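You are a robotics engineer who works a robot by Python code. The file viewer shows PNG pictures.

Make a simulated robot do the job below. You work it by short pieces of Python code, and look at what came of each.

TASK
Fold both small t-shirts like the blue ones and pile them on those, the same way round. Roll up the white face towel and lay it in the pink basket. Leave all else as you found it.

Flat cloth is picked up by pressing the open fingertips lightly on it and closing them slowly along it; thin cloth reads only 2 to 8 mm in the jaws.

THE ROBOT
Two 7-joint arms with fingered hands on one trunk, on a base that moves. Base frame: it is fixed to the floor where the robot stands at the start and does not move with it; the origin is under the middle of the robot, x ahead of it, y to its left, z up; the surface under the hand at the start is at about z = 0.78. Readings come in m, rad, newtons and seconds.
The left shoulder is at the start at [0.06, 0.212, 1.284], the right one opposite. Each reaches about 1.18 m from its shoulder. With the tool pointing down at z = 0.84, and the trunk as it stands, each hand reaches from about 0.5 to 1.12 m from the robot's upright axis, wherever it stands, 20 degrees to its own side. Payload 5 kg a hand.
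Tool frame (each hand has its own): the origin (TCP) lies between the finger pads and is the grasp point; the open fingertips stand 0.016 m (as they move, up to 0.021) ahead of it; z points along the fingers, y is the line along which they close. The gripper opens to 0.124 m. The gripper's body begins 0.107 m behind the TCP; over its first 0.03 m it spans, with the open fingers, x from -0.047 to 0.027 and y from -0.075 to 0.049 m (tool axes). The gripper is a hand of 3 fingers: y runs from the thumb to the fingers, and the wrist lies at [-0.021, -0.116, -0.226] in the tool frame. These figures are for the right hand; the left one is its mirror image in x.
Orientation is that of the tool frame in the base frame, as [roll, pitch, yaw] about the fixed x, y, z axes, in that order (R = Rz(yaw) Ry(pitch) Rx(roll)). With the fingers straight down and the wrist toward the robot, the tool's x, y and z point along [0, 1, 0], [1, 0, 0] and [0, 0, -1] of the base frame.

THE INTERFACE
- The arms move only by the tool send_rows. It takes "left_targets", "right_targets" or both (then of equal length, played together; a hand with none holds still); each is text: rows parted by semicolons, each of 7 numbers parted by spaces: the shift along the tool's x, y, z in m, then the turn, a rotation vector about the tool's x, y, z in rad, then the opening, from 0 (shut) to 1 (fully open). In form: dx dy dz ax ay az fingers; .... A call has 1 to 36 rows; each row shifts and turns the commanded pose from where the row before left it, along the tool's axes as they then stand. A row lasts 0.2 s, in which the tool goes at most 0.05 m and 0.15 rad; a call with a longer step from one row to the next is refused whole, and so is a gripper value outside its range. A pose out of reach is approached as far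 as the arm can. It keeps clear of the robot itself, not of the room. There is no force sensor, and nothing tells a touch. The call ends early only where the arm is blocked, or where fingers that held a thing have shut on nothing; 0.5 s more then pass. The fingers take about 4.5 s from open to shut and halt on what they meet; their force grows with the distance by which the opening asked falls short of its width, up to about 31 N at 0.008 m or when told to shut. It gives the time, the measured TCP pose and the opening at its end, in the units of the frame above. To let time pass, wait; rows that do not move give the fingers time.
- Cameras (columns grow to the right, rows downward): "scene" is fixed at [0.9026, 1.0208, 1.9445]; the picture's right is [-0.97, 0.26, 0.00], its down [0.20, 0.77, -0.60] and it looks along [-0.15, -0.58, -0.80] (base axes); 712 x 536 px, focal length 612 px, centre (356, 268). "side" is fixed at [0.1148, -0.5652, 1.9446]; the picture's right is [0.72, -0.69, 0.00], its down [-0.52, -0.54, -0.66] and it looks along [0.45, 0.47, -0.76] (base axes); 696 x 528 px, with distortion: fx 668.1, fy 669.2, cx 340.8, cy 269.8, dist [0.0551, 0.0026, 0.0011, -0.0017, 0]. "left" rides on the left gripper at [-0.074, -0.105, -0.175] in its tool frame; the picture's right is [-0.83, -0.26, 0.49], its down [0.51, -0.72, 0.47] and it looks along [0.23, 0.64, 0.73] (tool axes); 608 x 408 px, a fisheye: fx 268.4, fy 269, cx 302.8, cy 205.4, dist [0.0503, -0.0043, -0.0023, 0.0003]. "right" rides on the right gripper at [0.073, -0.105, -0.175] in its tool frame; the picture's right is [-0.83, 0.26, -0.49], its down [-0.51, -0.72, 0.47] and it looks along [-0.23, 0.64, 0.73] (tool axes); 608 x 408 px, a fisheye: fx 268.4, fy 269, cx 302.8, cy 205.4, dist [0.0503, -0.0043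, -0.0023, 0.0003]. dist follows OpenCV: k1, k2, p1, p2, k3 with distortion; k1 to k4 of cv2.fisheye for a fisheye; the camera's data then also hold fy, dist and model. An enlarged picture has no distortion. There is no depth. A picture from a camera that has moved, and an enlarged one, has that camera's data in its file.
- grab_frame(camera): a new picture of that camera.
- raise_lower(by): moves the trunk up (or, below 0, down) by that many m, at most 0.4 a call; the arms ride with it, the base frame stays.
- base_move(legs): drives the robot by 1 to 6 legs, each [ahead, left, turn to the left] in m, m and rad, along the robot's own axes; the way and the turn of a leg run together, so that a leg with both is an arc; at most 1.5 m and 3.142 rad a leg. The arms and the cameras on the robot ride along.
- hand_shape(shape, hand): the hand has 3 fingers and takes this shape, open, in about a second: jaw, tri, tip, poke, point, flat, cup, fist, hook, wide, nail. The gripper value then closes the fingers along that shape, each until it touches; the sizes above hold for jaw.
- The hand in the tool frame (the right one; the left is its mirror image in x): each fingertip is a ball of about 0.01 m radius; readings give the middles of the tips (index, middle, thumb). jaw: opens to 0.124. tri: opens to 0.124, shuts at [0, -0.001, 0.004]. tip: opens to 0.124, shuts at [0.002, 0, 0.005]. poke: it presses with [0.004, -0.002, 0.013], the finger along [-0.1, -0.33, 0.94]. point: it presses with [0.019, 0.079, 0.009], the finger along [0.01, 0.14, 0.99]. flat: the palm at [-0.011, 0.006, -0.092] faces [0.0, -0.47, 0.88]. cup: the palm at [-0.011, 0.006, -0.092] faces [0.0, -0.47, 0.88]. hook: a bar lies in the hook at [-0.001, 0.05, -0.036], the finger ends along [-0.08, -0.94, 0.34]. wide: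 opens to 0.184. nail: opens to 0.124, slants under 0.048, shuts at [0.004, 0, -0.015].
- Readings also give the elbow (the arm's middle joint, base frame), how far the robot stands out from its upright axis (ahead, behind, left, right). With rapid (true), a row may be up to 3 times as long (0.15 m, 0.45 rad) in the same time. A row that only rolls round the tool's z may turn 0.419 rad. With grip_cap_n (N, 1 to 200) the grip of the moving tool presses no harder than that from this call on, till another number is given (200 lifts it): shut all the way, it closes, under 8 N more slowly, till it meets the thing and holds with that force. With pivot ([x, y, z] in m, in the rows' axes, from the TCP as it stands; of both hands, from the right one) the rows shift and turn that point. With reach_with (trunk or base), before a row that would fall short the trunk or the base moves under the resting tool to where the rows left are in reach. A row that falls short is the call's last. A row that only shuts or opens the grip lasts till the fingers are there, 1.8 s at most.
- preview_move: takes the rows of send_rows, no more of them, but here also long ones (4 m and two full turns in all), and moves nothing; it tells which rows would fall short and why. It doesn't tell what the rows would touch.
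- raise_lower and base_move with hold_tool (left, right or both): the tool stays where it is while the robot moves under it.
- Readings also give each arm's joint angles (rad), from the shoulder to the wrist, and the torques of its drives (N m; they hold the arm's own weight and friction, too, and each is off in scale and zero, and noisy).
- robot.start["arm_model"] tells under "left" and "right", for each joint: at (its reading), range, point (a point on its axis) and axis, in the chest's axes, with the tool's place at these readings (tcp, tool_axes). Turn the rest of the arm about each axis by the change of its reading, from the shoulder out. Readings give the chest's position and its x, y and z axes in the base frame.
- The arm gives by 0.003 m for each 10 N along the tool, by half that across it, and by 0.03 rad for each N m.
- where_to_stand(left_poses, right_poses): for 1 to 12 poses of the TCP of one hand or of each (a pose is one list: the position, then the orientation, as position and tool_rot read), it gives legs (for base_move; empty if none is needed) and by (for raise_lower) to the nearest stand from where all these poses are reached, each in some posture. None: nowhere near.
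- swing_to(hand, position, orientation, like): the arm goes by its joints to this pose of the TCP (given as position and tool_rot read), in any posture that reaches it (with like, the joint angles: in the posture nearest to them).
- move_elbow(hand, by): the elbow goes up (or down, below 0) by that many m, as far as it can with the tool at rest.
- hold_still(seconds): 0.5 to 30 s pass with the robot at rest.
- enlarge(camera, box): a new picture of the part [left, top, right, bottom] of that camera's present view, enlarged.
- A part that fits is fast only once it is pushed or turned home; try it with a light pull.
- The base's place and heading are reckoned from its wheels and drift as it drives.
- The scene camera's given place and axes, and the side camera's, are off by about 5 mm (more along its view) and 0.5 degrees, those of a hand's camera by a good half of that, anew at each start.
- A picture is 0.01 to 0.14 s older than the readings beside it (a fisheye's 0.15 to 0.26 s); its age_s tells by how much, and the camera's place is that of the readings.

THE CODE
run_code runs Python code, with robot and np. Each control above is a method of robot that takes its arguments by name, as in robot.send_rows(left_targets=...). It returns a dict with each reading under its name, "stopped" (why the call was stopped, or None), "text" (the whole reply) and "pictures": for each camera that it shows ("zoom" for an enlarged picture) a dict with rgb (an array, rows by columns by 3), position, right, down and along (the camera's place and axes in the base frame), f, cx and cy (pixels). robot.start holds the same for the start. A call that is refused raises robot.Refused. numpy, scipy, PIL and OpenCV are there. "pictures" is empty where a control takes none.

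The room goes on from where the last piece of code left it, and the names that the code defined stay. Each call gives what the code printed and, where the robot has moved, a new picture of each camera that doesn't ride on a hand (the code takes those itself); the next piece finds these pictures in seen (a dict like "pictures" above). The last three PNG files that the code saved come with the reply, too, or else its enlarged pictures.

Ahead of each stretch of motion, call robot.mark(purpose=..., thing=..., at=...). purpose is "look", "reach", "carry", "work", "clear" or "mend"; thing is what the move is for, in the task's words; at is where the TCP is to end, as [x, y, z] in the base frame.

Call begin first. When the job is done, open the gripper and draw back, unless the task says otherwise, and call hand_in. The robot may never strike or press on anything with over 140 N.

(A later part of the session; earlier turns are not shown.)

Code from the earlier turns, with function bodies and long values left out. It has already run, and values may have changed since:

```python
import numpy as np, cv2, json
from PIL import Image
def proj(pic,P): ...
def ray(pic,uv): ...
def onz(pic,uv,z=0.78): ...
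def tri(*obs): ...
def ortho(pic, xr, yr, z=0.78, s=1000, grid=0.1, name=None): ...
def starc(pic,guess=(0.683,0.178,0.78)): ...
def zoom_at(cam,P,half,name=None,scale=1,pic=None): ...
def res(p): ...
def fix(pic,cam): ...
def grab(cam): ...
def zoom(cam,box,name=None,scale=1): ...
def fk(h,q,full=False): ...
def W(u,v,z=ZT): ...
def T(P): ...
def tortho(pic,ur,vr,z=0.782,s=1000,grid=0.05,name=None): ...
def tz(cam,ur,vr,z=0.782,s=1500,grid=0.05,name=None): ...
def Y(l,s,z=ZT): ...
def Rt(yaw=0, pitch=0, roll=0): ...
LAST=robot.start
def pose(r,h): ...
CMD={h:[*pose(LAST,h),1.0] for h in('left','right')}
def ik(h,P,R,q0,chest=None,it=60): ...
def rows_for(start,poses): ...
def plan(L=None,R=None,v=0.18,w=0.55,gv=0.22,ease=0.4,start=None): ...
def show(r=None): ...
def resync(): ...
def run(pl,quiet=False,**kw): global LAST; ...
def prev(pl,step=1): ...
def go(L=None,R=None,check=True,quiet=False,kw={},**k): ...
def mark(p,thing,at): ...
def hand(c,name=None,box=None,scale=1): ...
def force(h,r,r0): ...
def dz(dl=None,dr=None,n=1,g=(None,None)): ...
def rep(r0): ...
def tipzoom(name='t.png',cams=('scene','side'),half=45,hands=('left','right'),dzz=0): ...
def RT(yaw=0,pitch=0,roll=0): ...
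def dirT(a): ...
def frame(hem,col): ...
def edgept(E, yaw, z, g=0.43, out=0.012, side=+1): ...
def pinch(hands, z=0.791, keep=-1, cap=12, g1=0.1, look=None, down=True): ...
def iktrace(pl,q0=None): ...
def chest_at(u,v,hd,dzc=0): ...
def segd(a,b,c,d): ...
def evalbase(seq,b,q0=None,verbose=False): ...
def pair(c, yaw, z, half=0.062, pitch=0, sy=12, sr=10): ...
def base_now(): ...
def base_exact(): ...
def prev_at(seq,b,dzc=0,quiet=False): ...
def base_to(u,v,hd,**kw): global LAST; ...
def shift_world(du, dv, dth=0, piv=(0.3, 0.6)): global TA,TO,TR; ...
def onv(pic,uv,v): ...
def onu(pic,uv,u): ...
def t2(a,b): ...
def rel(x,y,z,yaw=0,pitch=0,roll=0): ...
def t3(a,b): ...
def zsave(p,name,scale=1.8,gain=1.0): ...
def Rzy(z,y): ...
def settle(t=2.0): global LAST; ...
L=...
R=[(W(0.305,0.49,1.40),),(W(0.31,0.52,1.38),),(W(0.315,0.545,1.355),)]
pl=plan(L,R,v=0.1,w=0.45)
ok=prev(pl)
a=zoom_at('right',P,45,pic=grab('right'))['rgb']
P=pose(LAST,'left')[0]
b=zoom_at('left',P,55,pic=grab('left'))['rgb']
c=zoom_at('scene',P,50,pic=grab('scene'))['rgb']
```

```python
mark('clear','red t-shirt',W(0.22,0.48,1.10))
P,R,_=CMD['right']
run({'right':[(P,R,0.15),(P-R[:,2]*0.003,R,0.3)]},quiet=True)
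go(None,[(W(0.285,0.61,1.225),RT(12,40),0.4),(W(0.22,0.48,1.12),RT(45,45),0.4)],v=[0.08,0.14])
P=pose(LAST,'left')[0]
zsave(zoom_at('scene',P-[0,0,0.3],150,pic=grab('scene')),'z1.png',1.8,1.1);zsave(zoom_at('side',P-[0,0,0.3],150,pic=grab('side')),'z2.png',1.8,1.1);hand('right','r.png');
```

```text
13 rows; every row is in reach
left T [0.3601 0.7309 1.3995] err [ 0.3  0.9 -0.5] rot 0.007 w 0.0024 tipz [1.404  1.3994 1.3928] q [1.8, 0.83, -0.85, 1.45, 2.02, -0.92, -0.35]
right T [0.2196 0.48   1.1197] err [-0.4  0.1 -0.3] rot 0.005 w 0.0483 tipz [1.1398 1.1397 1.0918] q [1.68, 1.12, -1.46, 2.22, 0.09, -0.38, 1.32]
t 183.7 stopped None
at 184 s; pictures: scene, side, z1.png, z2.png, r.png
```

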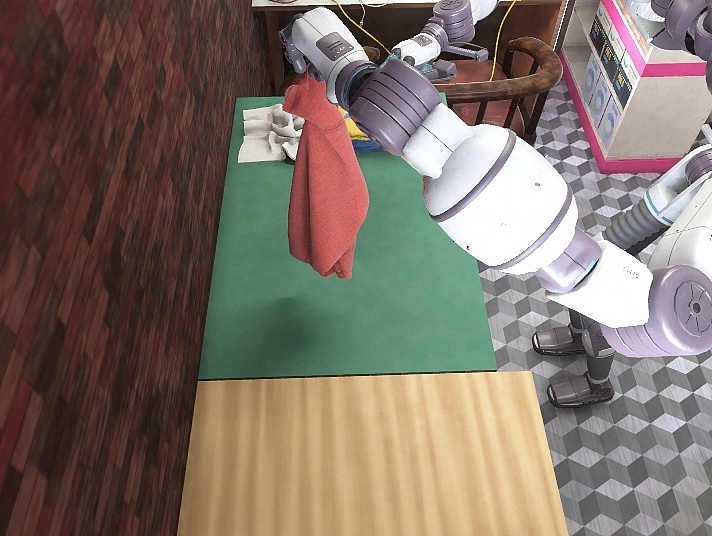

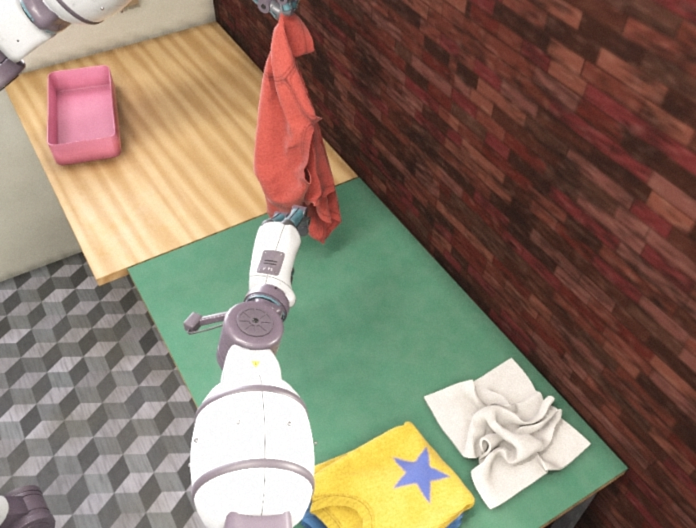

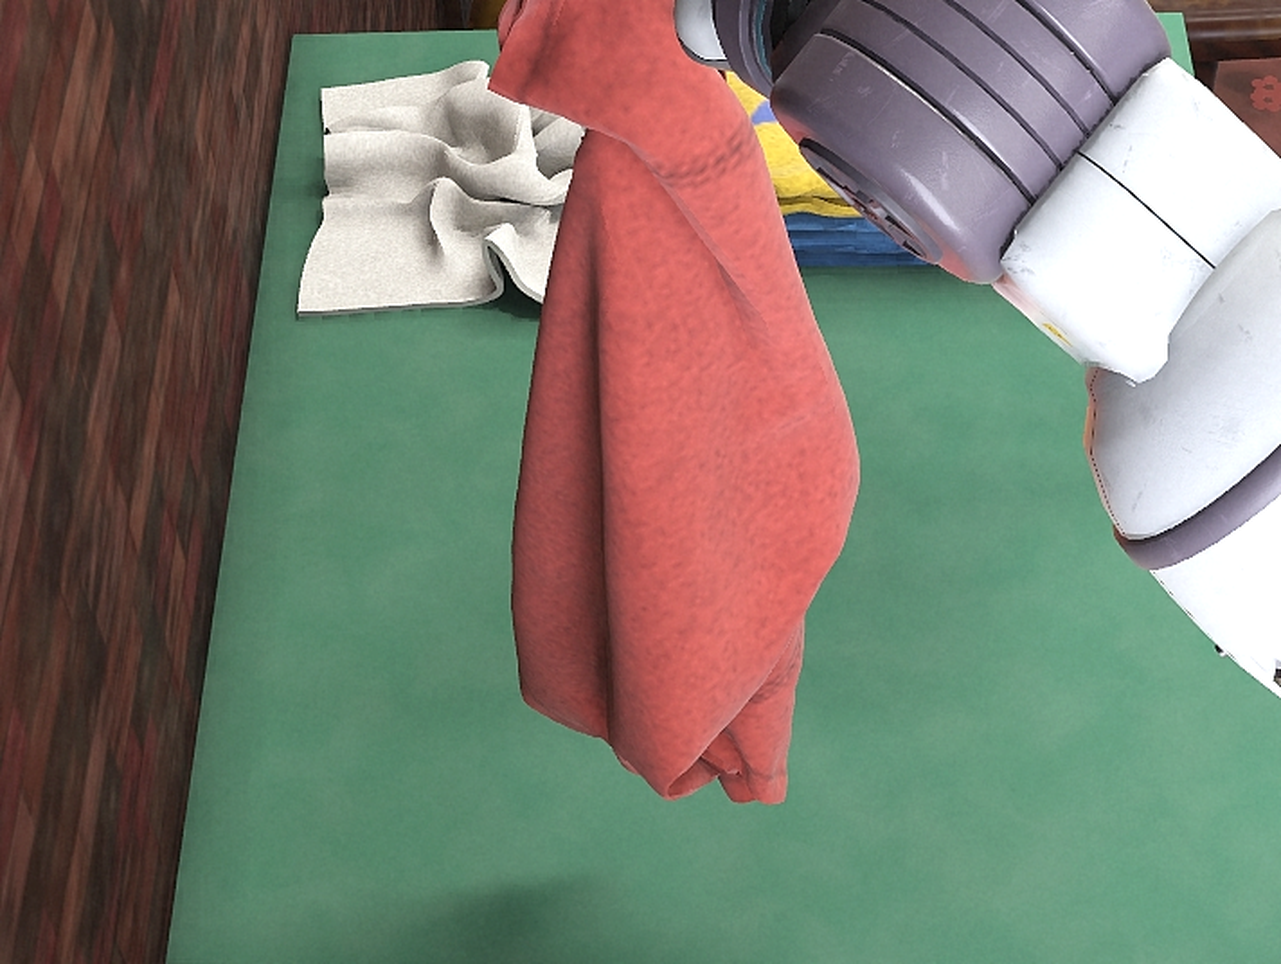

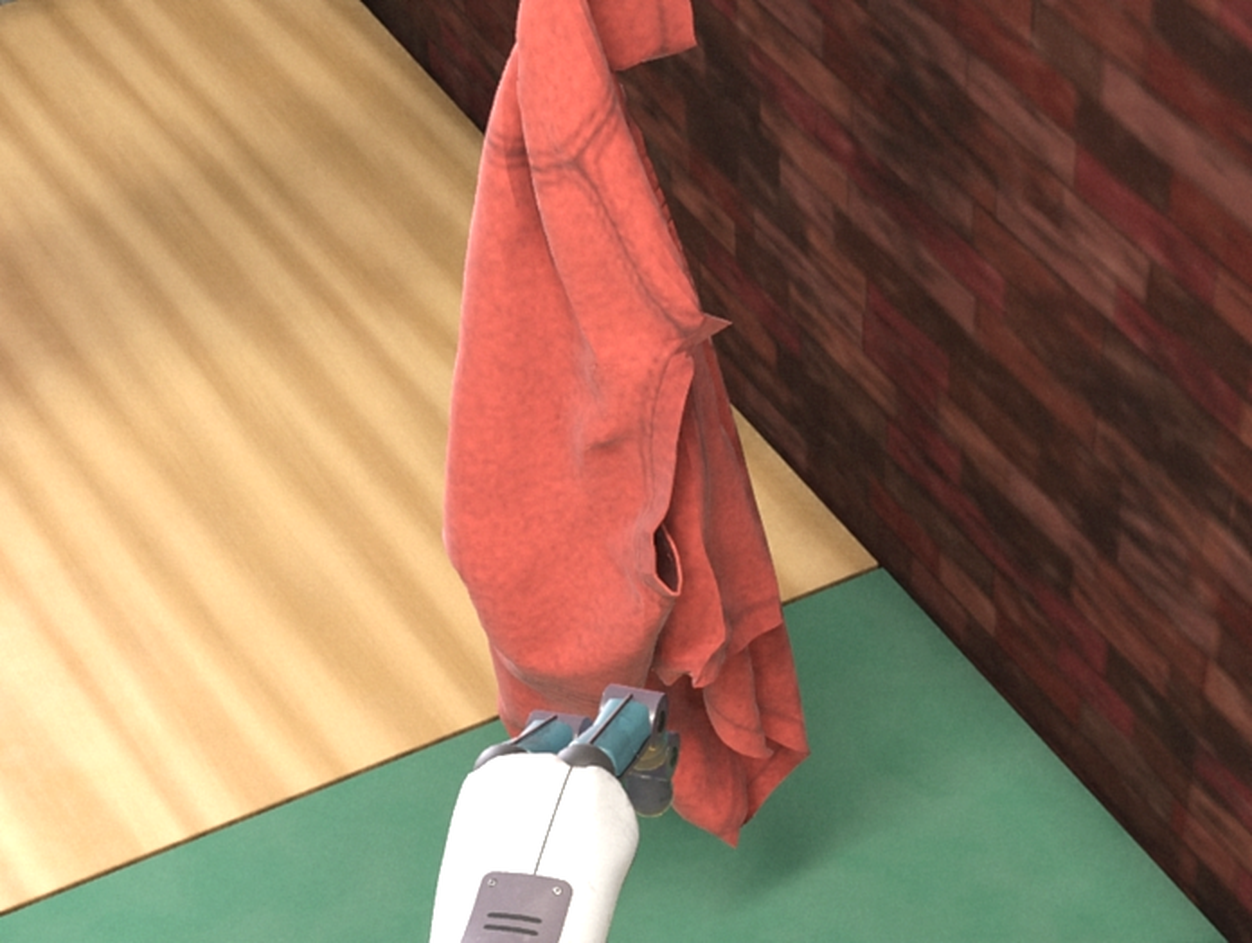

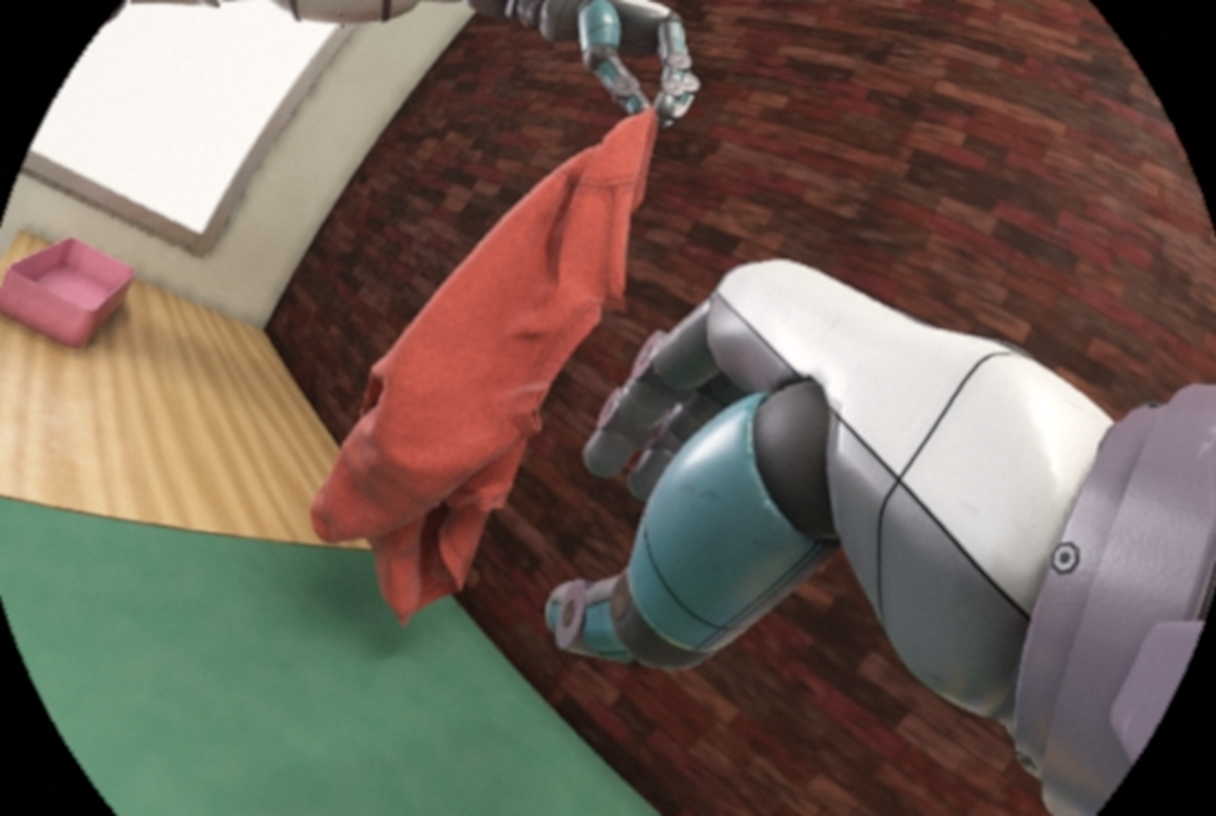

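```python
import inspect
show()
ps=grab('scene'); pd=grab('side')
from PIL import Image
Image.fromarray(ps['rgb']).resize((1424,1072),Image.LANCZOS).save('sc.png')
Image.fromarray(pd['rgb']).resize((1392,1056),Image.LANCZOS).save('sd.png')
```

```text
left T [0.3601 0.7309 1.3995] err [ 0.3  0.9 -0.5] rot 0.007 w 0.0024 tipz [1.404  1.3994 1.3928] q [1.8, 0.83, -0.85, 1.45, 2.02, -0.92, -0.35]
right T [0.2196 0.48   1.1197] err [-0.4  0.1 -0.3] rot 0.005 w 0.0483 tipz [1.1398 1.1397 1.0918] q [1.68, 1.12, -1.46, 2.22, 0.09, -0.38, 1.32]
t 183.7 stopped None
at 184 s; pictures: sc.png, sd.png
```

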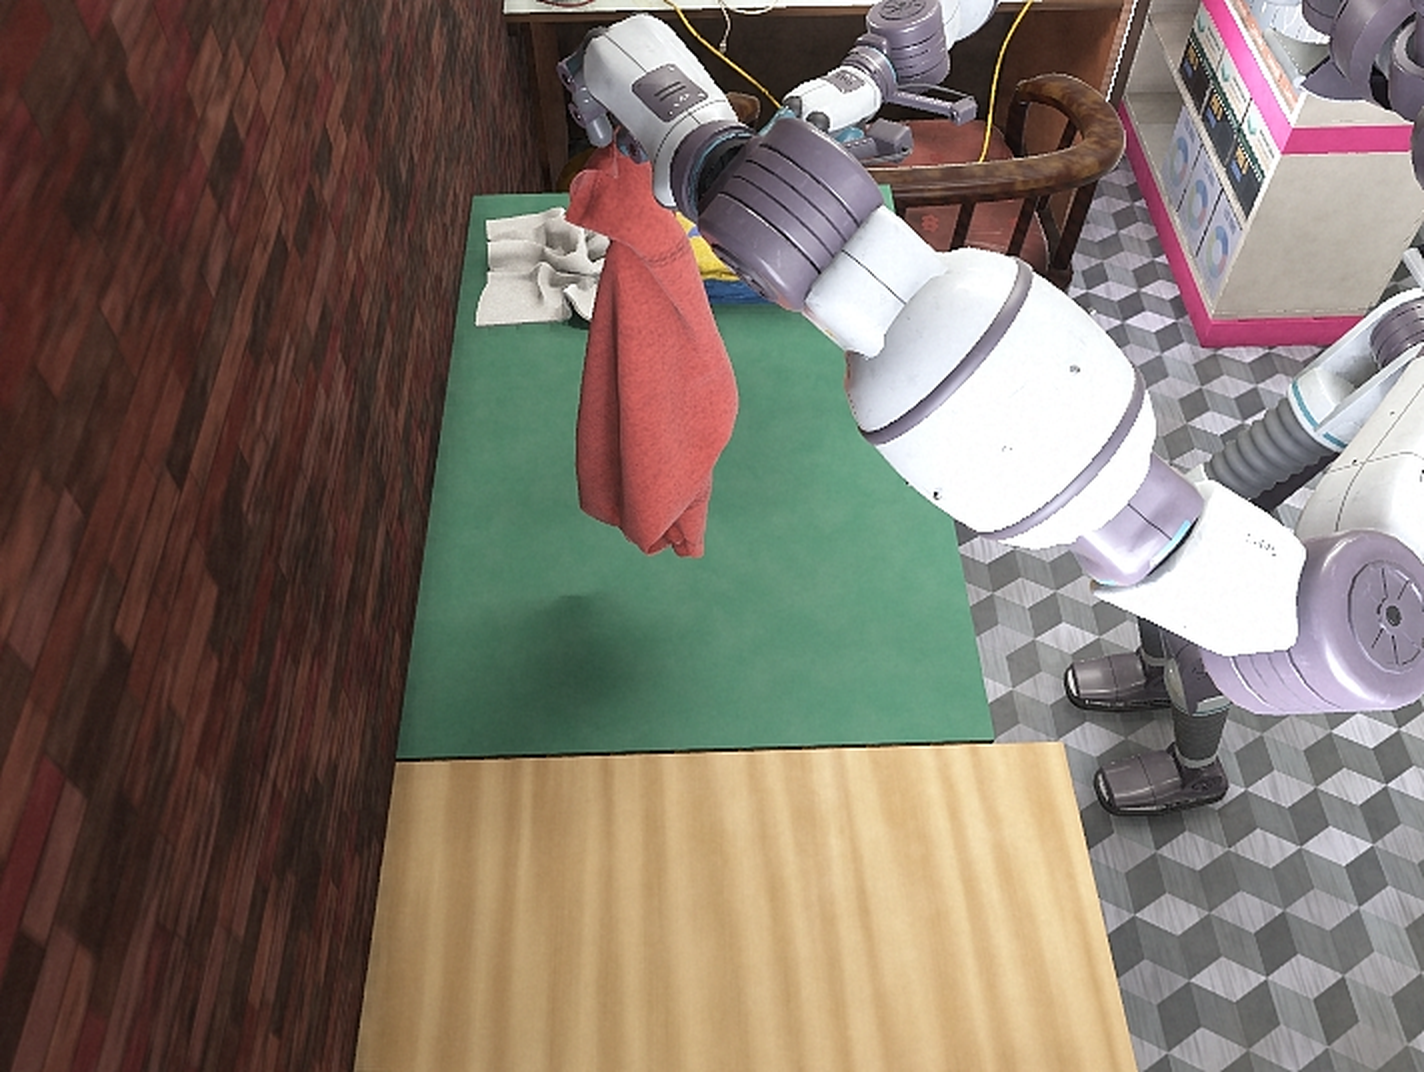

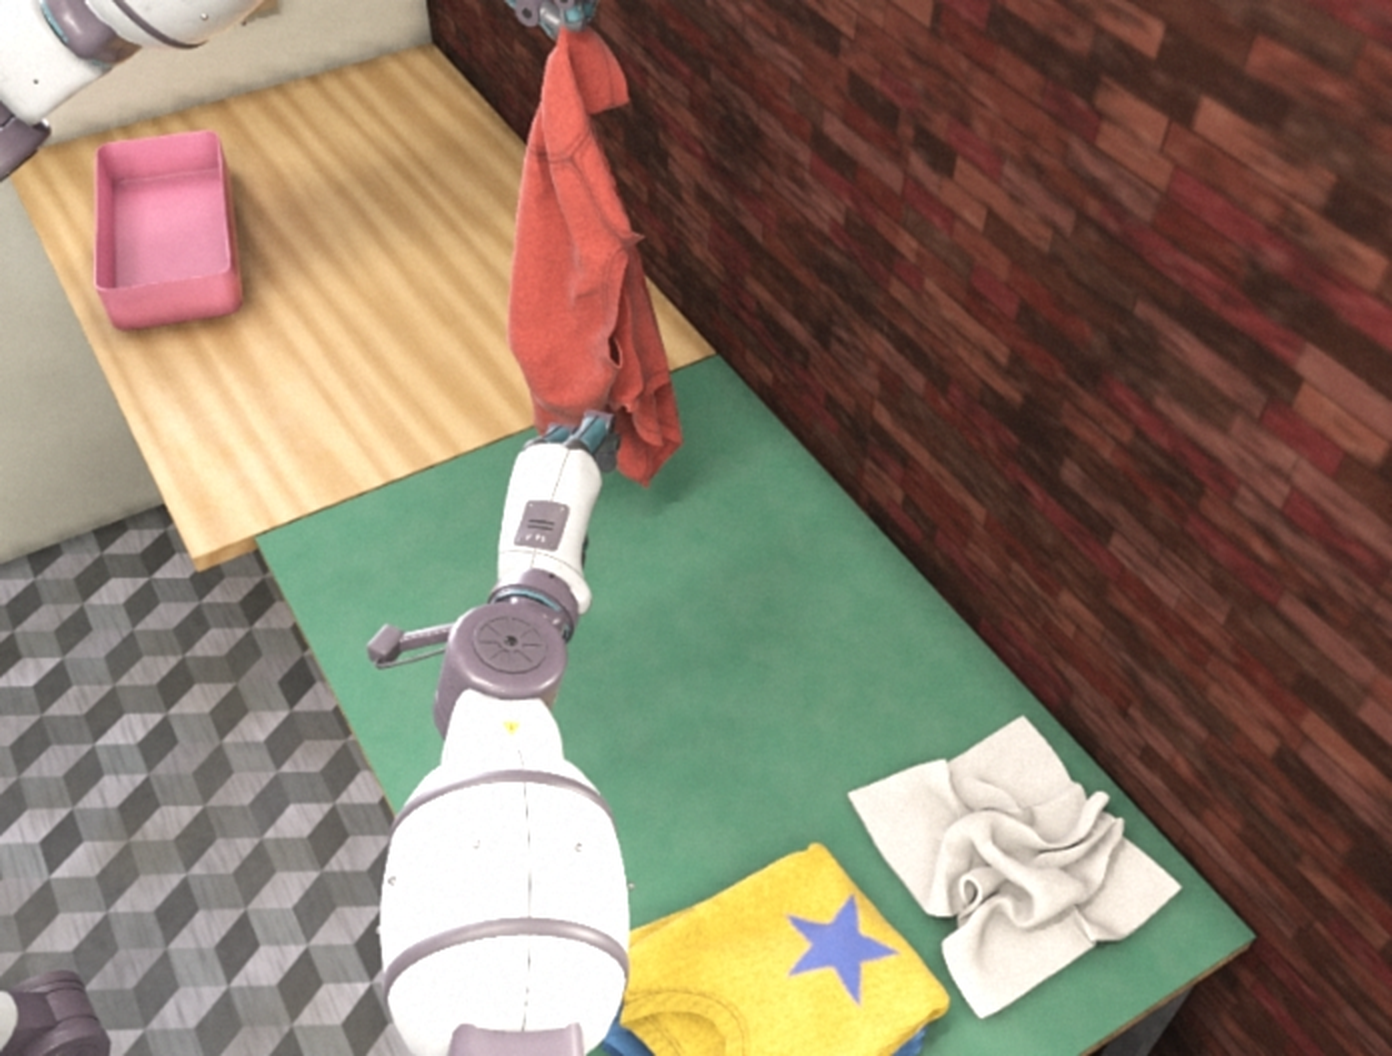

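```python
z1=zoom('scene',[270,190,390,290]); zsave(z1,'a.png',1.8,1.15)
z2=zoom('side',[250,140,380,250]); zsave(z2,'b.png',1.8,1.15)
pr=grab('right'); print(proj(pr,W(0.38,0.72,1.0)))
z3=zoom_at('right',W(0.38,0.72,1.08),110,pic=pr); zsave(z3,'c.png',2.0,1.15)
print(z1['rgb'].shape,z2['rgb'].shape,z3['rgb'].shape)
```

```text
[218.43518488 240.42760753]
(536, 712, 3) (524, 696, 3) (608, 608, 3)
at 184 s; pictures: a.png, b.png, c.png
```

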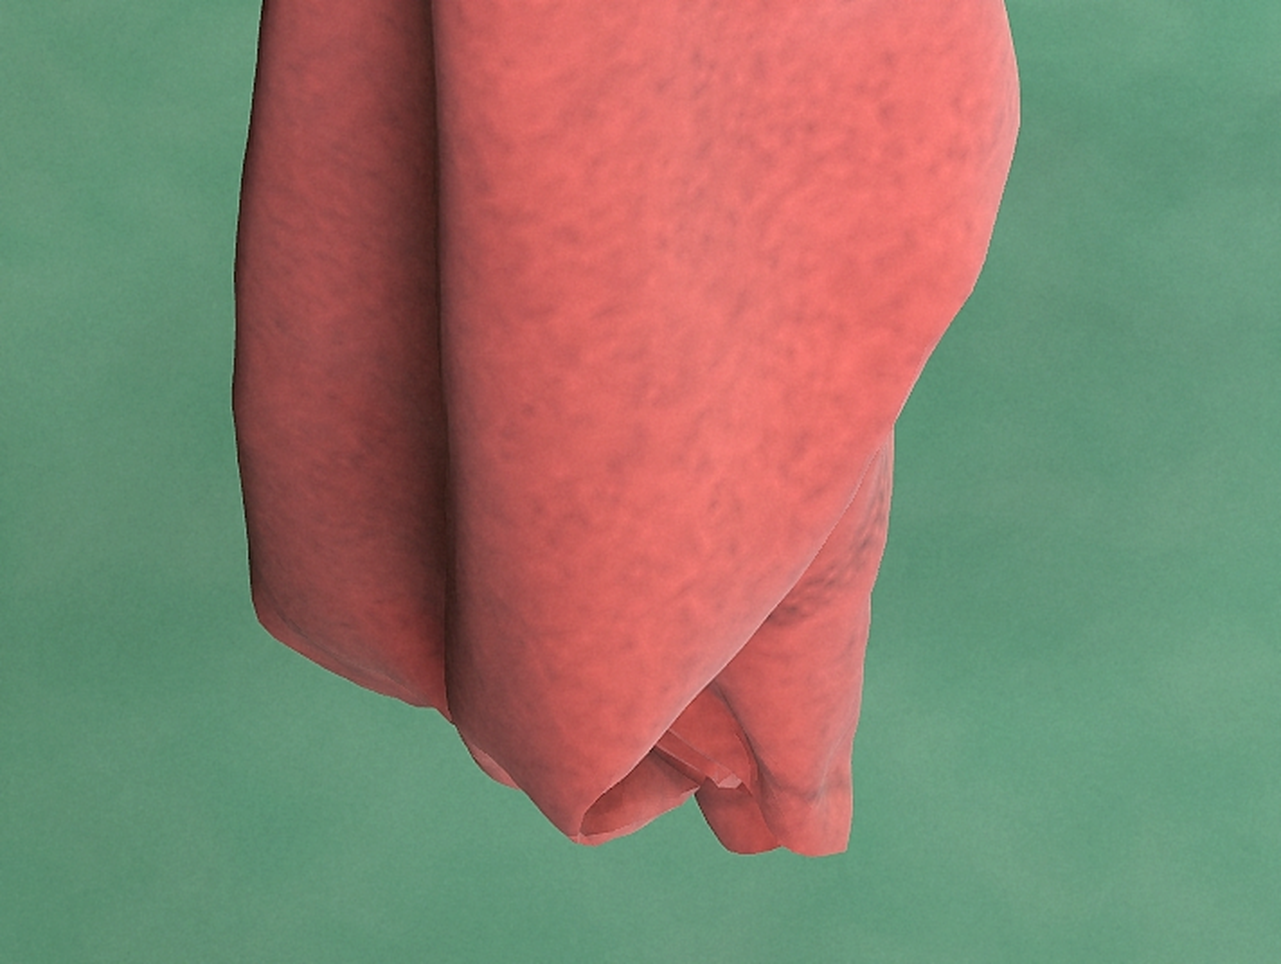

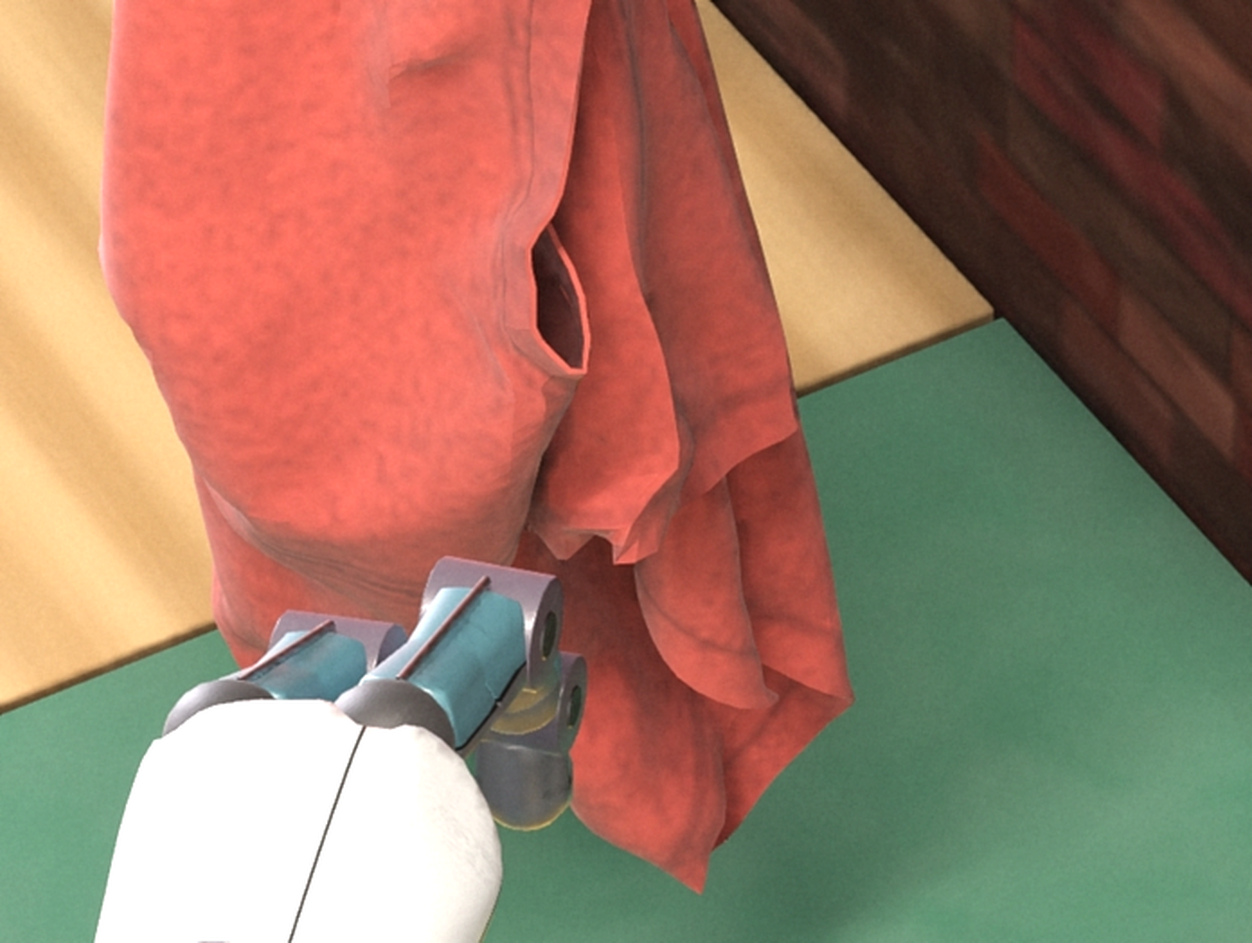

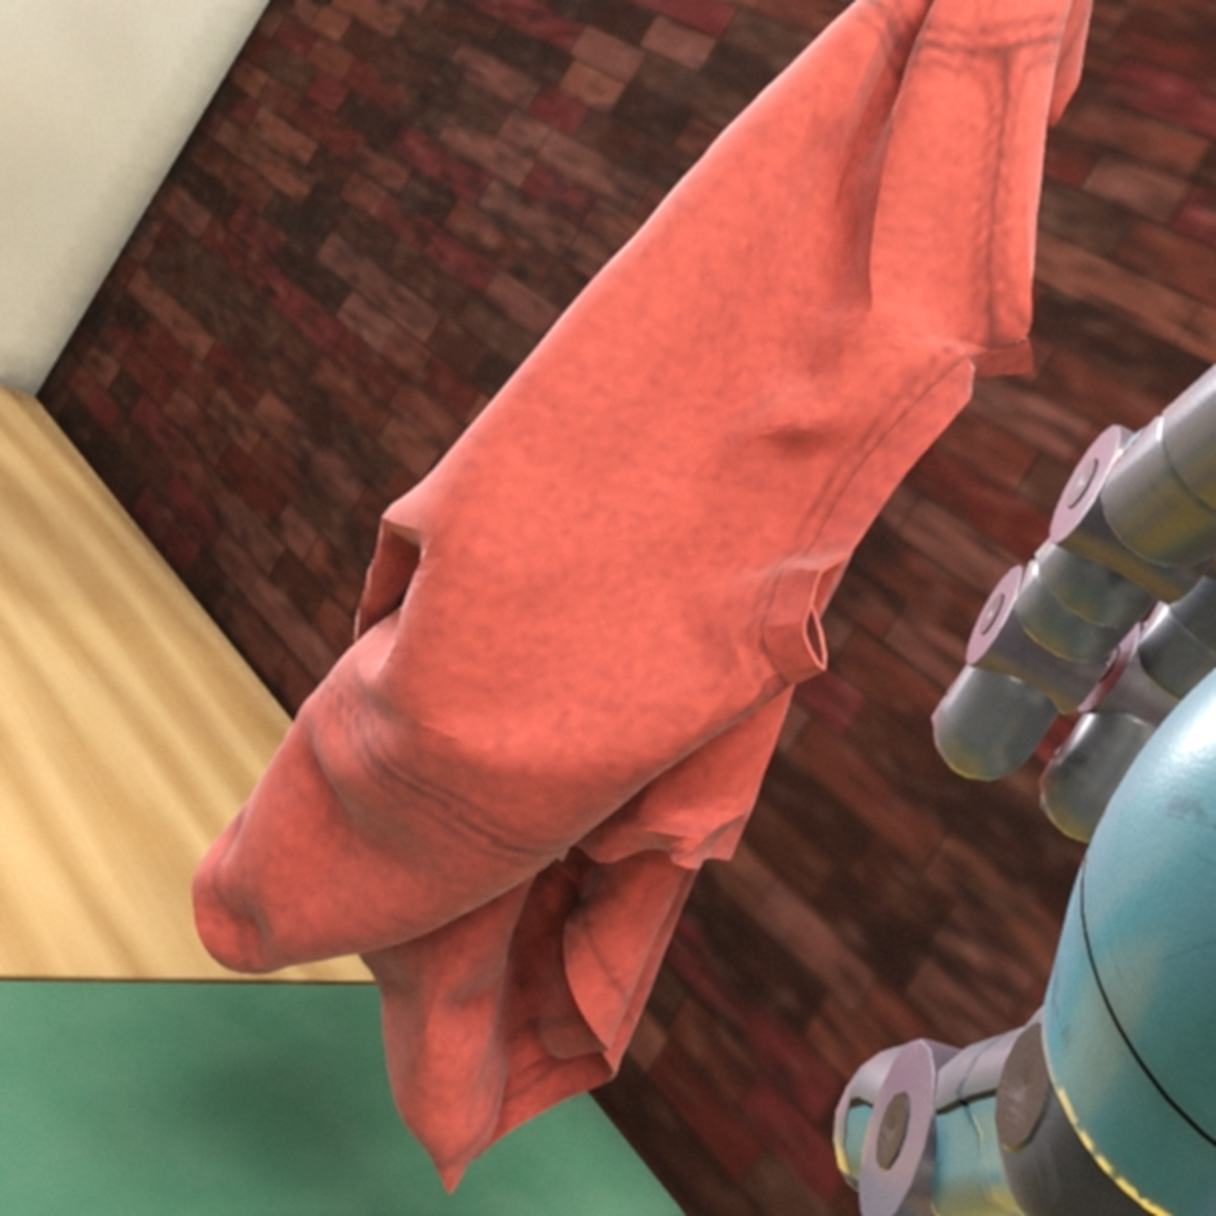

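```python
H=pose(LAST,'left')[0]
def b(p): return (z2,np.array(p)/1.8)
def c_(p): return (z3,np.array(p)/2.0)
def a_(p): return (z1,np.array(p)/1.8)
for n,o in dict(E=[b((700,890)),c_((452,1192))],D=[b((853,700)),c_((615,1075))],C=[b((775,700)),c_((605,1050))],B=[b((620,560)),c_((690,868))],B2=[b((655,550)),c_((730,858))],A=[b((795,432)),c_((742,820))],collar=[b((582,375)),c_((824,668))]).items():
    P,e=tri(*o); print(n,T(P).round(3),np.round(e,4),'d',np.linalg.norm(P-H).round(3),'scene',(proj(z1,P)*1.8).round())
for p in [(260,622),(450,720),(512,785),(580,842),(697,792),(730,785),(740,853),(848,852)]:
    d=ray(z1,np.array(p)/1.8)
    out=[]
    for z in (1.05,1.0,0.95,0.9,0.85):
        P=onz(z1,np.array(p)/1.8,z); out.append((z,T(P)[:2].round(3).tolist(),(proj(z2,P)*1.8).round().tolist()))
    print(p,out)
```

```text
E [0.388 0.678 0.865] [0.0076 0.0076] d 0.538 scene [464. 654.]
D [0.432 0.675 0.914] [0.007 0.007] d 0.494 scene [252. 514.]
C [0.405 0.666 0.935] [0.0074 0.0074] d 0.471 scene [366. 423.]
B [0.351 0.639 1.031] [0.0081 0.0081] d 0.38 scene [589.  26.]
B2 [0.355 0.63  1.041] [0.0073 0.0073] d 0.373 scene [569. -38.]
A [0.408 0.666 1.03 ] [0.0012 0.0012] d 0.378 scene [316. 131.]
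collar [0.335 0.623 1.11 ] [0.0061 0.0061] d 0.31 scene [ 651. -307.]
(260, 622) [(1.05, [0.414, 0.812], [519.0, 26.0]), (1.0, [0.419, 0.773], [624.0, 263.0]), (0.95, [0.425, 0.734], [726.0, 493.0]), (0.9, [0.431, 0.694], [825.0, 718.0]), (0.85, [0.437, 0.655], [922.0, 938.0])]
(450, 720) [(1.05, [0.377, 0.837], [341.0, 20.0]), (1.0, [0.381, 0.799], [438.0, 255.0]), (0.95, [0.384, 0.761], [532.0, 485.0]), (0.9, [0.388, 0.723], [624.0, 710.0]), (0.85, [0.392, 0.686], [714.0, 929.0])]
(512, 785) [(1.05, [0.365, 0.853], [270.0, 1.0]), (1.0, [0.368, 0.816], [363.0, 235.0]), (0.95, [0.371, 0.779], [454.0, 463.0]), (0.9, [0.374, 0.742], [543.0, 686.0]), (0.85, [0.378, 0.705], [629.0, 904.0])]
(580, 842) [(1.05, [0.352, 0.867], [200.0, -12.0]), (1.0, [0.355, 0.83], [290.0, 221.0]), (0.95, [0.357, 0.794], [377.0, 448.0]), (0.9, [0.36, 0.758], [463.0, 670.0]), (0.85, [0.362, 0.722], [546.0, 886.0])]
(697, 792) [(1.05, [0.33, 0.856], [140.0, 40.0]), (1.0, [0.332, 0.819], [228.0, 277.0]), (0.95, [0.333, 0.782], [314.0, 509.0]), (0.9, [0.334, 0.745], [398.0, 735.0]), (0.85, [0.335, 0.708], [480.0, 956.0])]
(730, 785) [(1.05, [0.324, 0.854], [119.0, 51.0]), (1.0, [0.325, 0.817], [207.0, 289.0]), (0.95, [0.326, 0.78], [292.0, 522.0]), (0.9, [0.327, 0.744], [375.0, 749.0]), (0.85, [0.328, 0.707], [457.0, 972.0])]
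(740, 853) [(1.05, [0.322, 0.87], [86.0, 18.0]), (1.0, [0.323, 0.834], [171.0, 254.0]), (0.95, [0.324, 0.798], [254.0, 484.0]), (0.9, [0.325, 0.762], [336.0, 708.0]), (0.85, [0.326, 0.726], [415.0, 927.0])]
(848, 852) [(1.05, [0.302, 0.871], [11.0, 43.0]), (1.0, [0.302, 0.835], [94.0, 281.0]), (0.95, [0.302, 0.799], [174.0, 513.0]), (0.9, [0.301, 0.763], [253.0, 740.0]), (0.85, [0.301, 0.727], [330.0, 962.0])]
at 184 s; pictures: none, as the robot has not moved
```

```python
z2b=zoom('side',[295,165,355,215]); zsave(z2b,'a.png',1.8,1.2)
z3b=zoom_at('right',W(0.355,0.64,1.05),42,pic=pr); zsave(z3b,'b.png',1.8,1.2)
z2c=zoom('side',[240,10,370,190]); zsave(z2c,'c.png',2.0,1.2)
print(z2c['rgb'].shape)
```

```text
(524, 696, 3)
at 184 s; pictures: a.png, b.png, c.png
```

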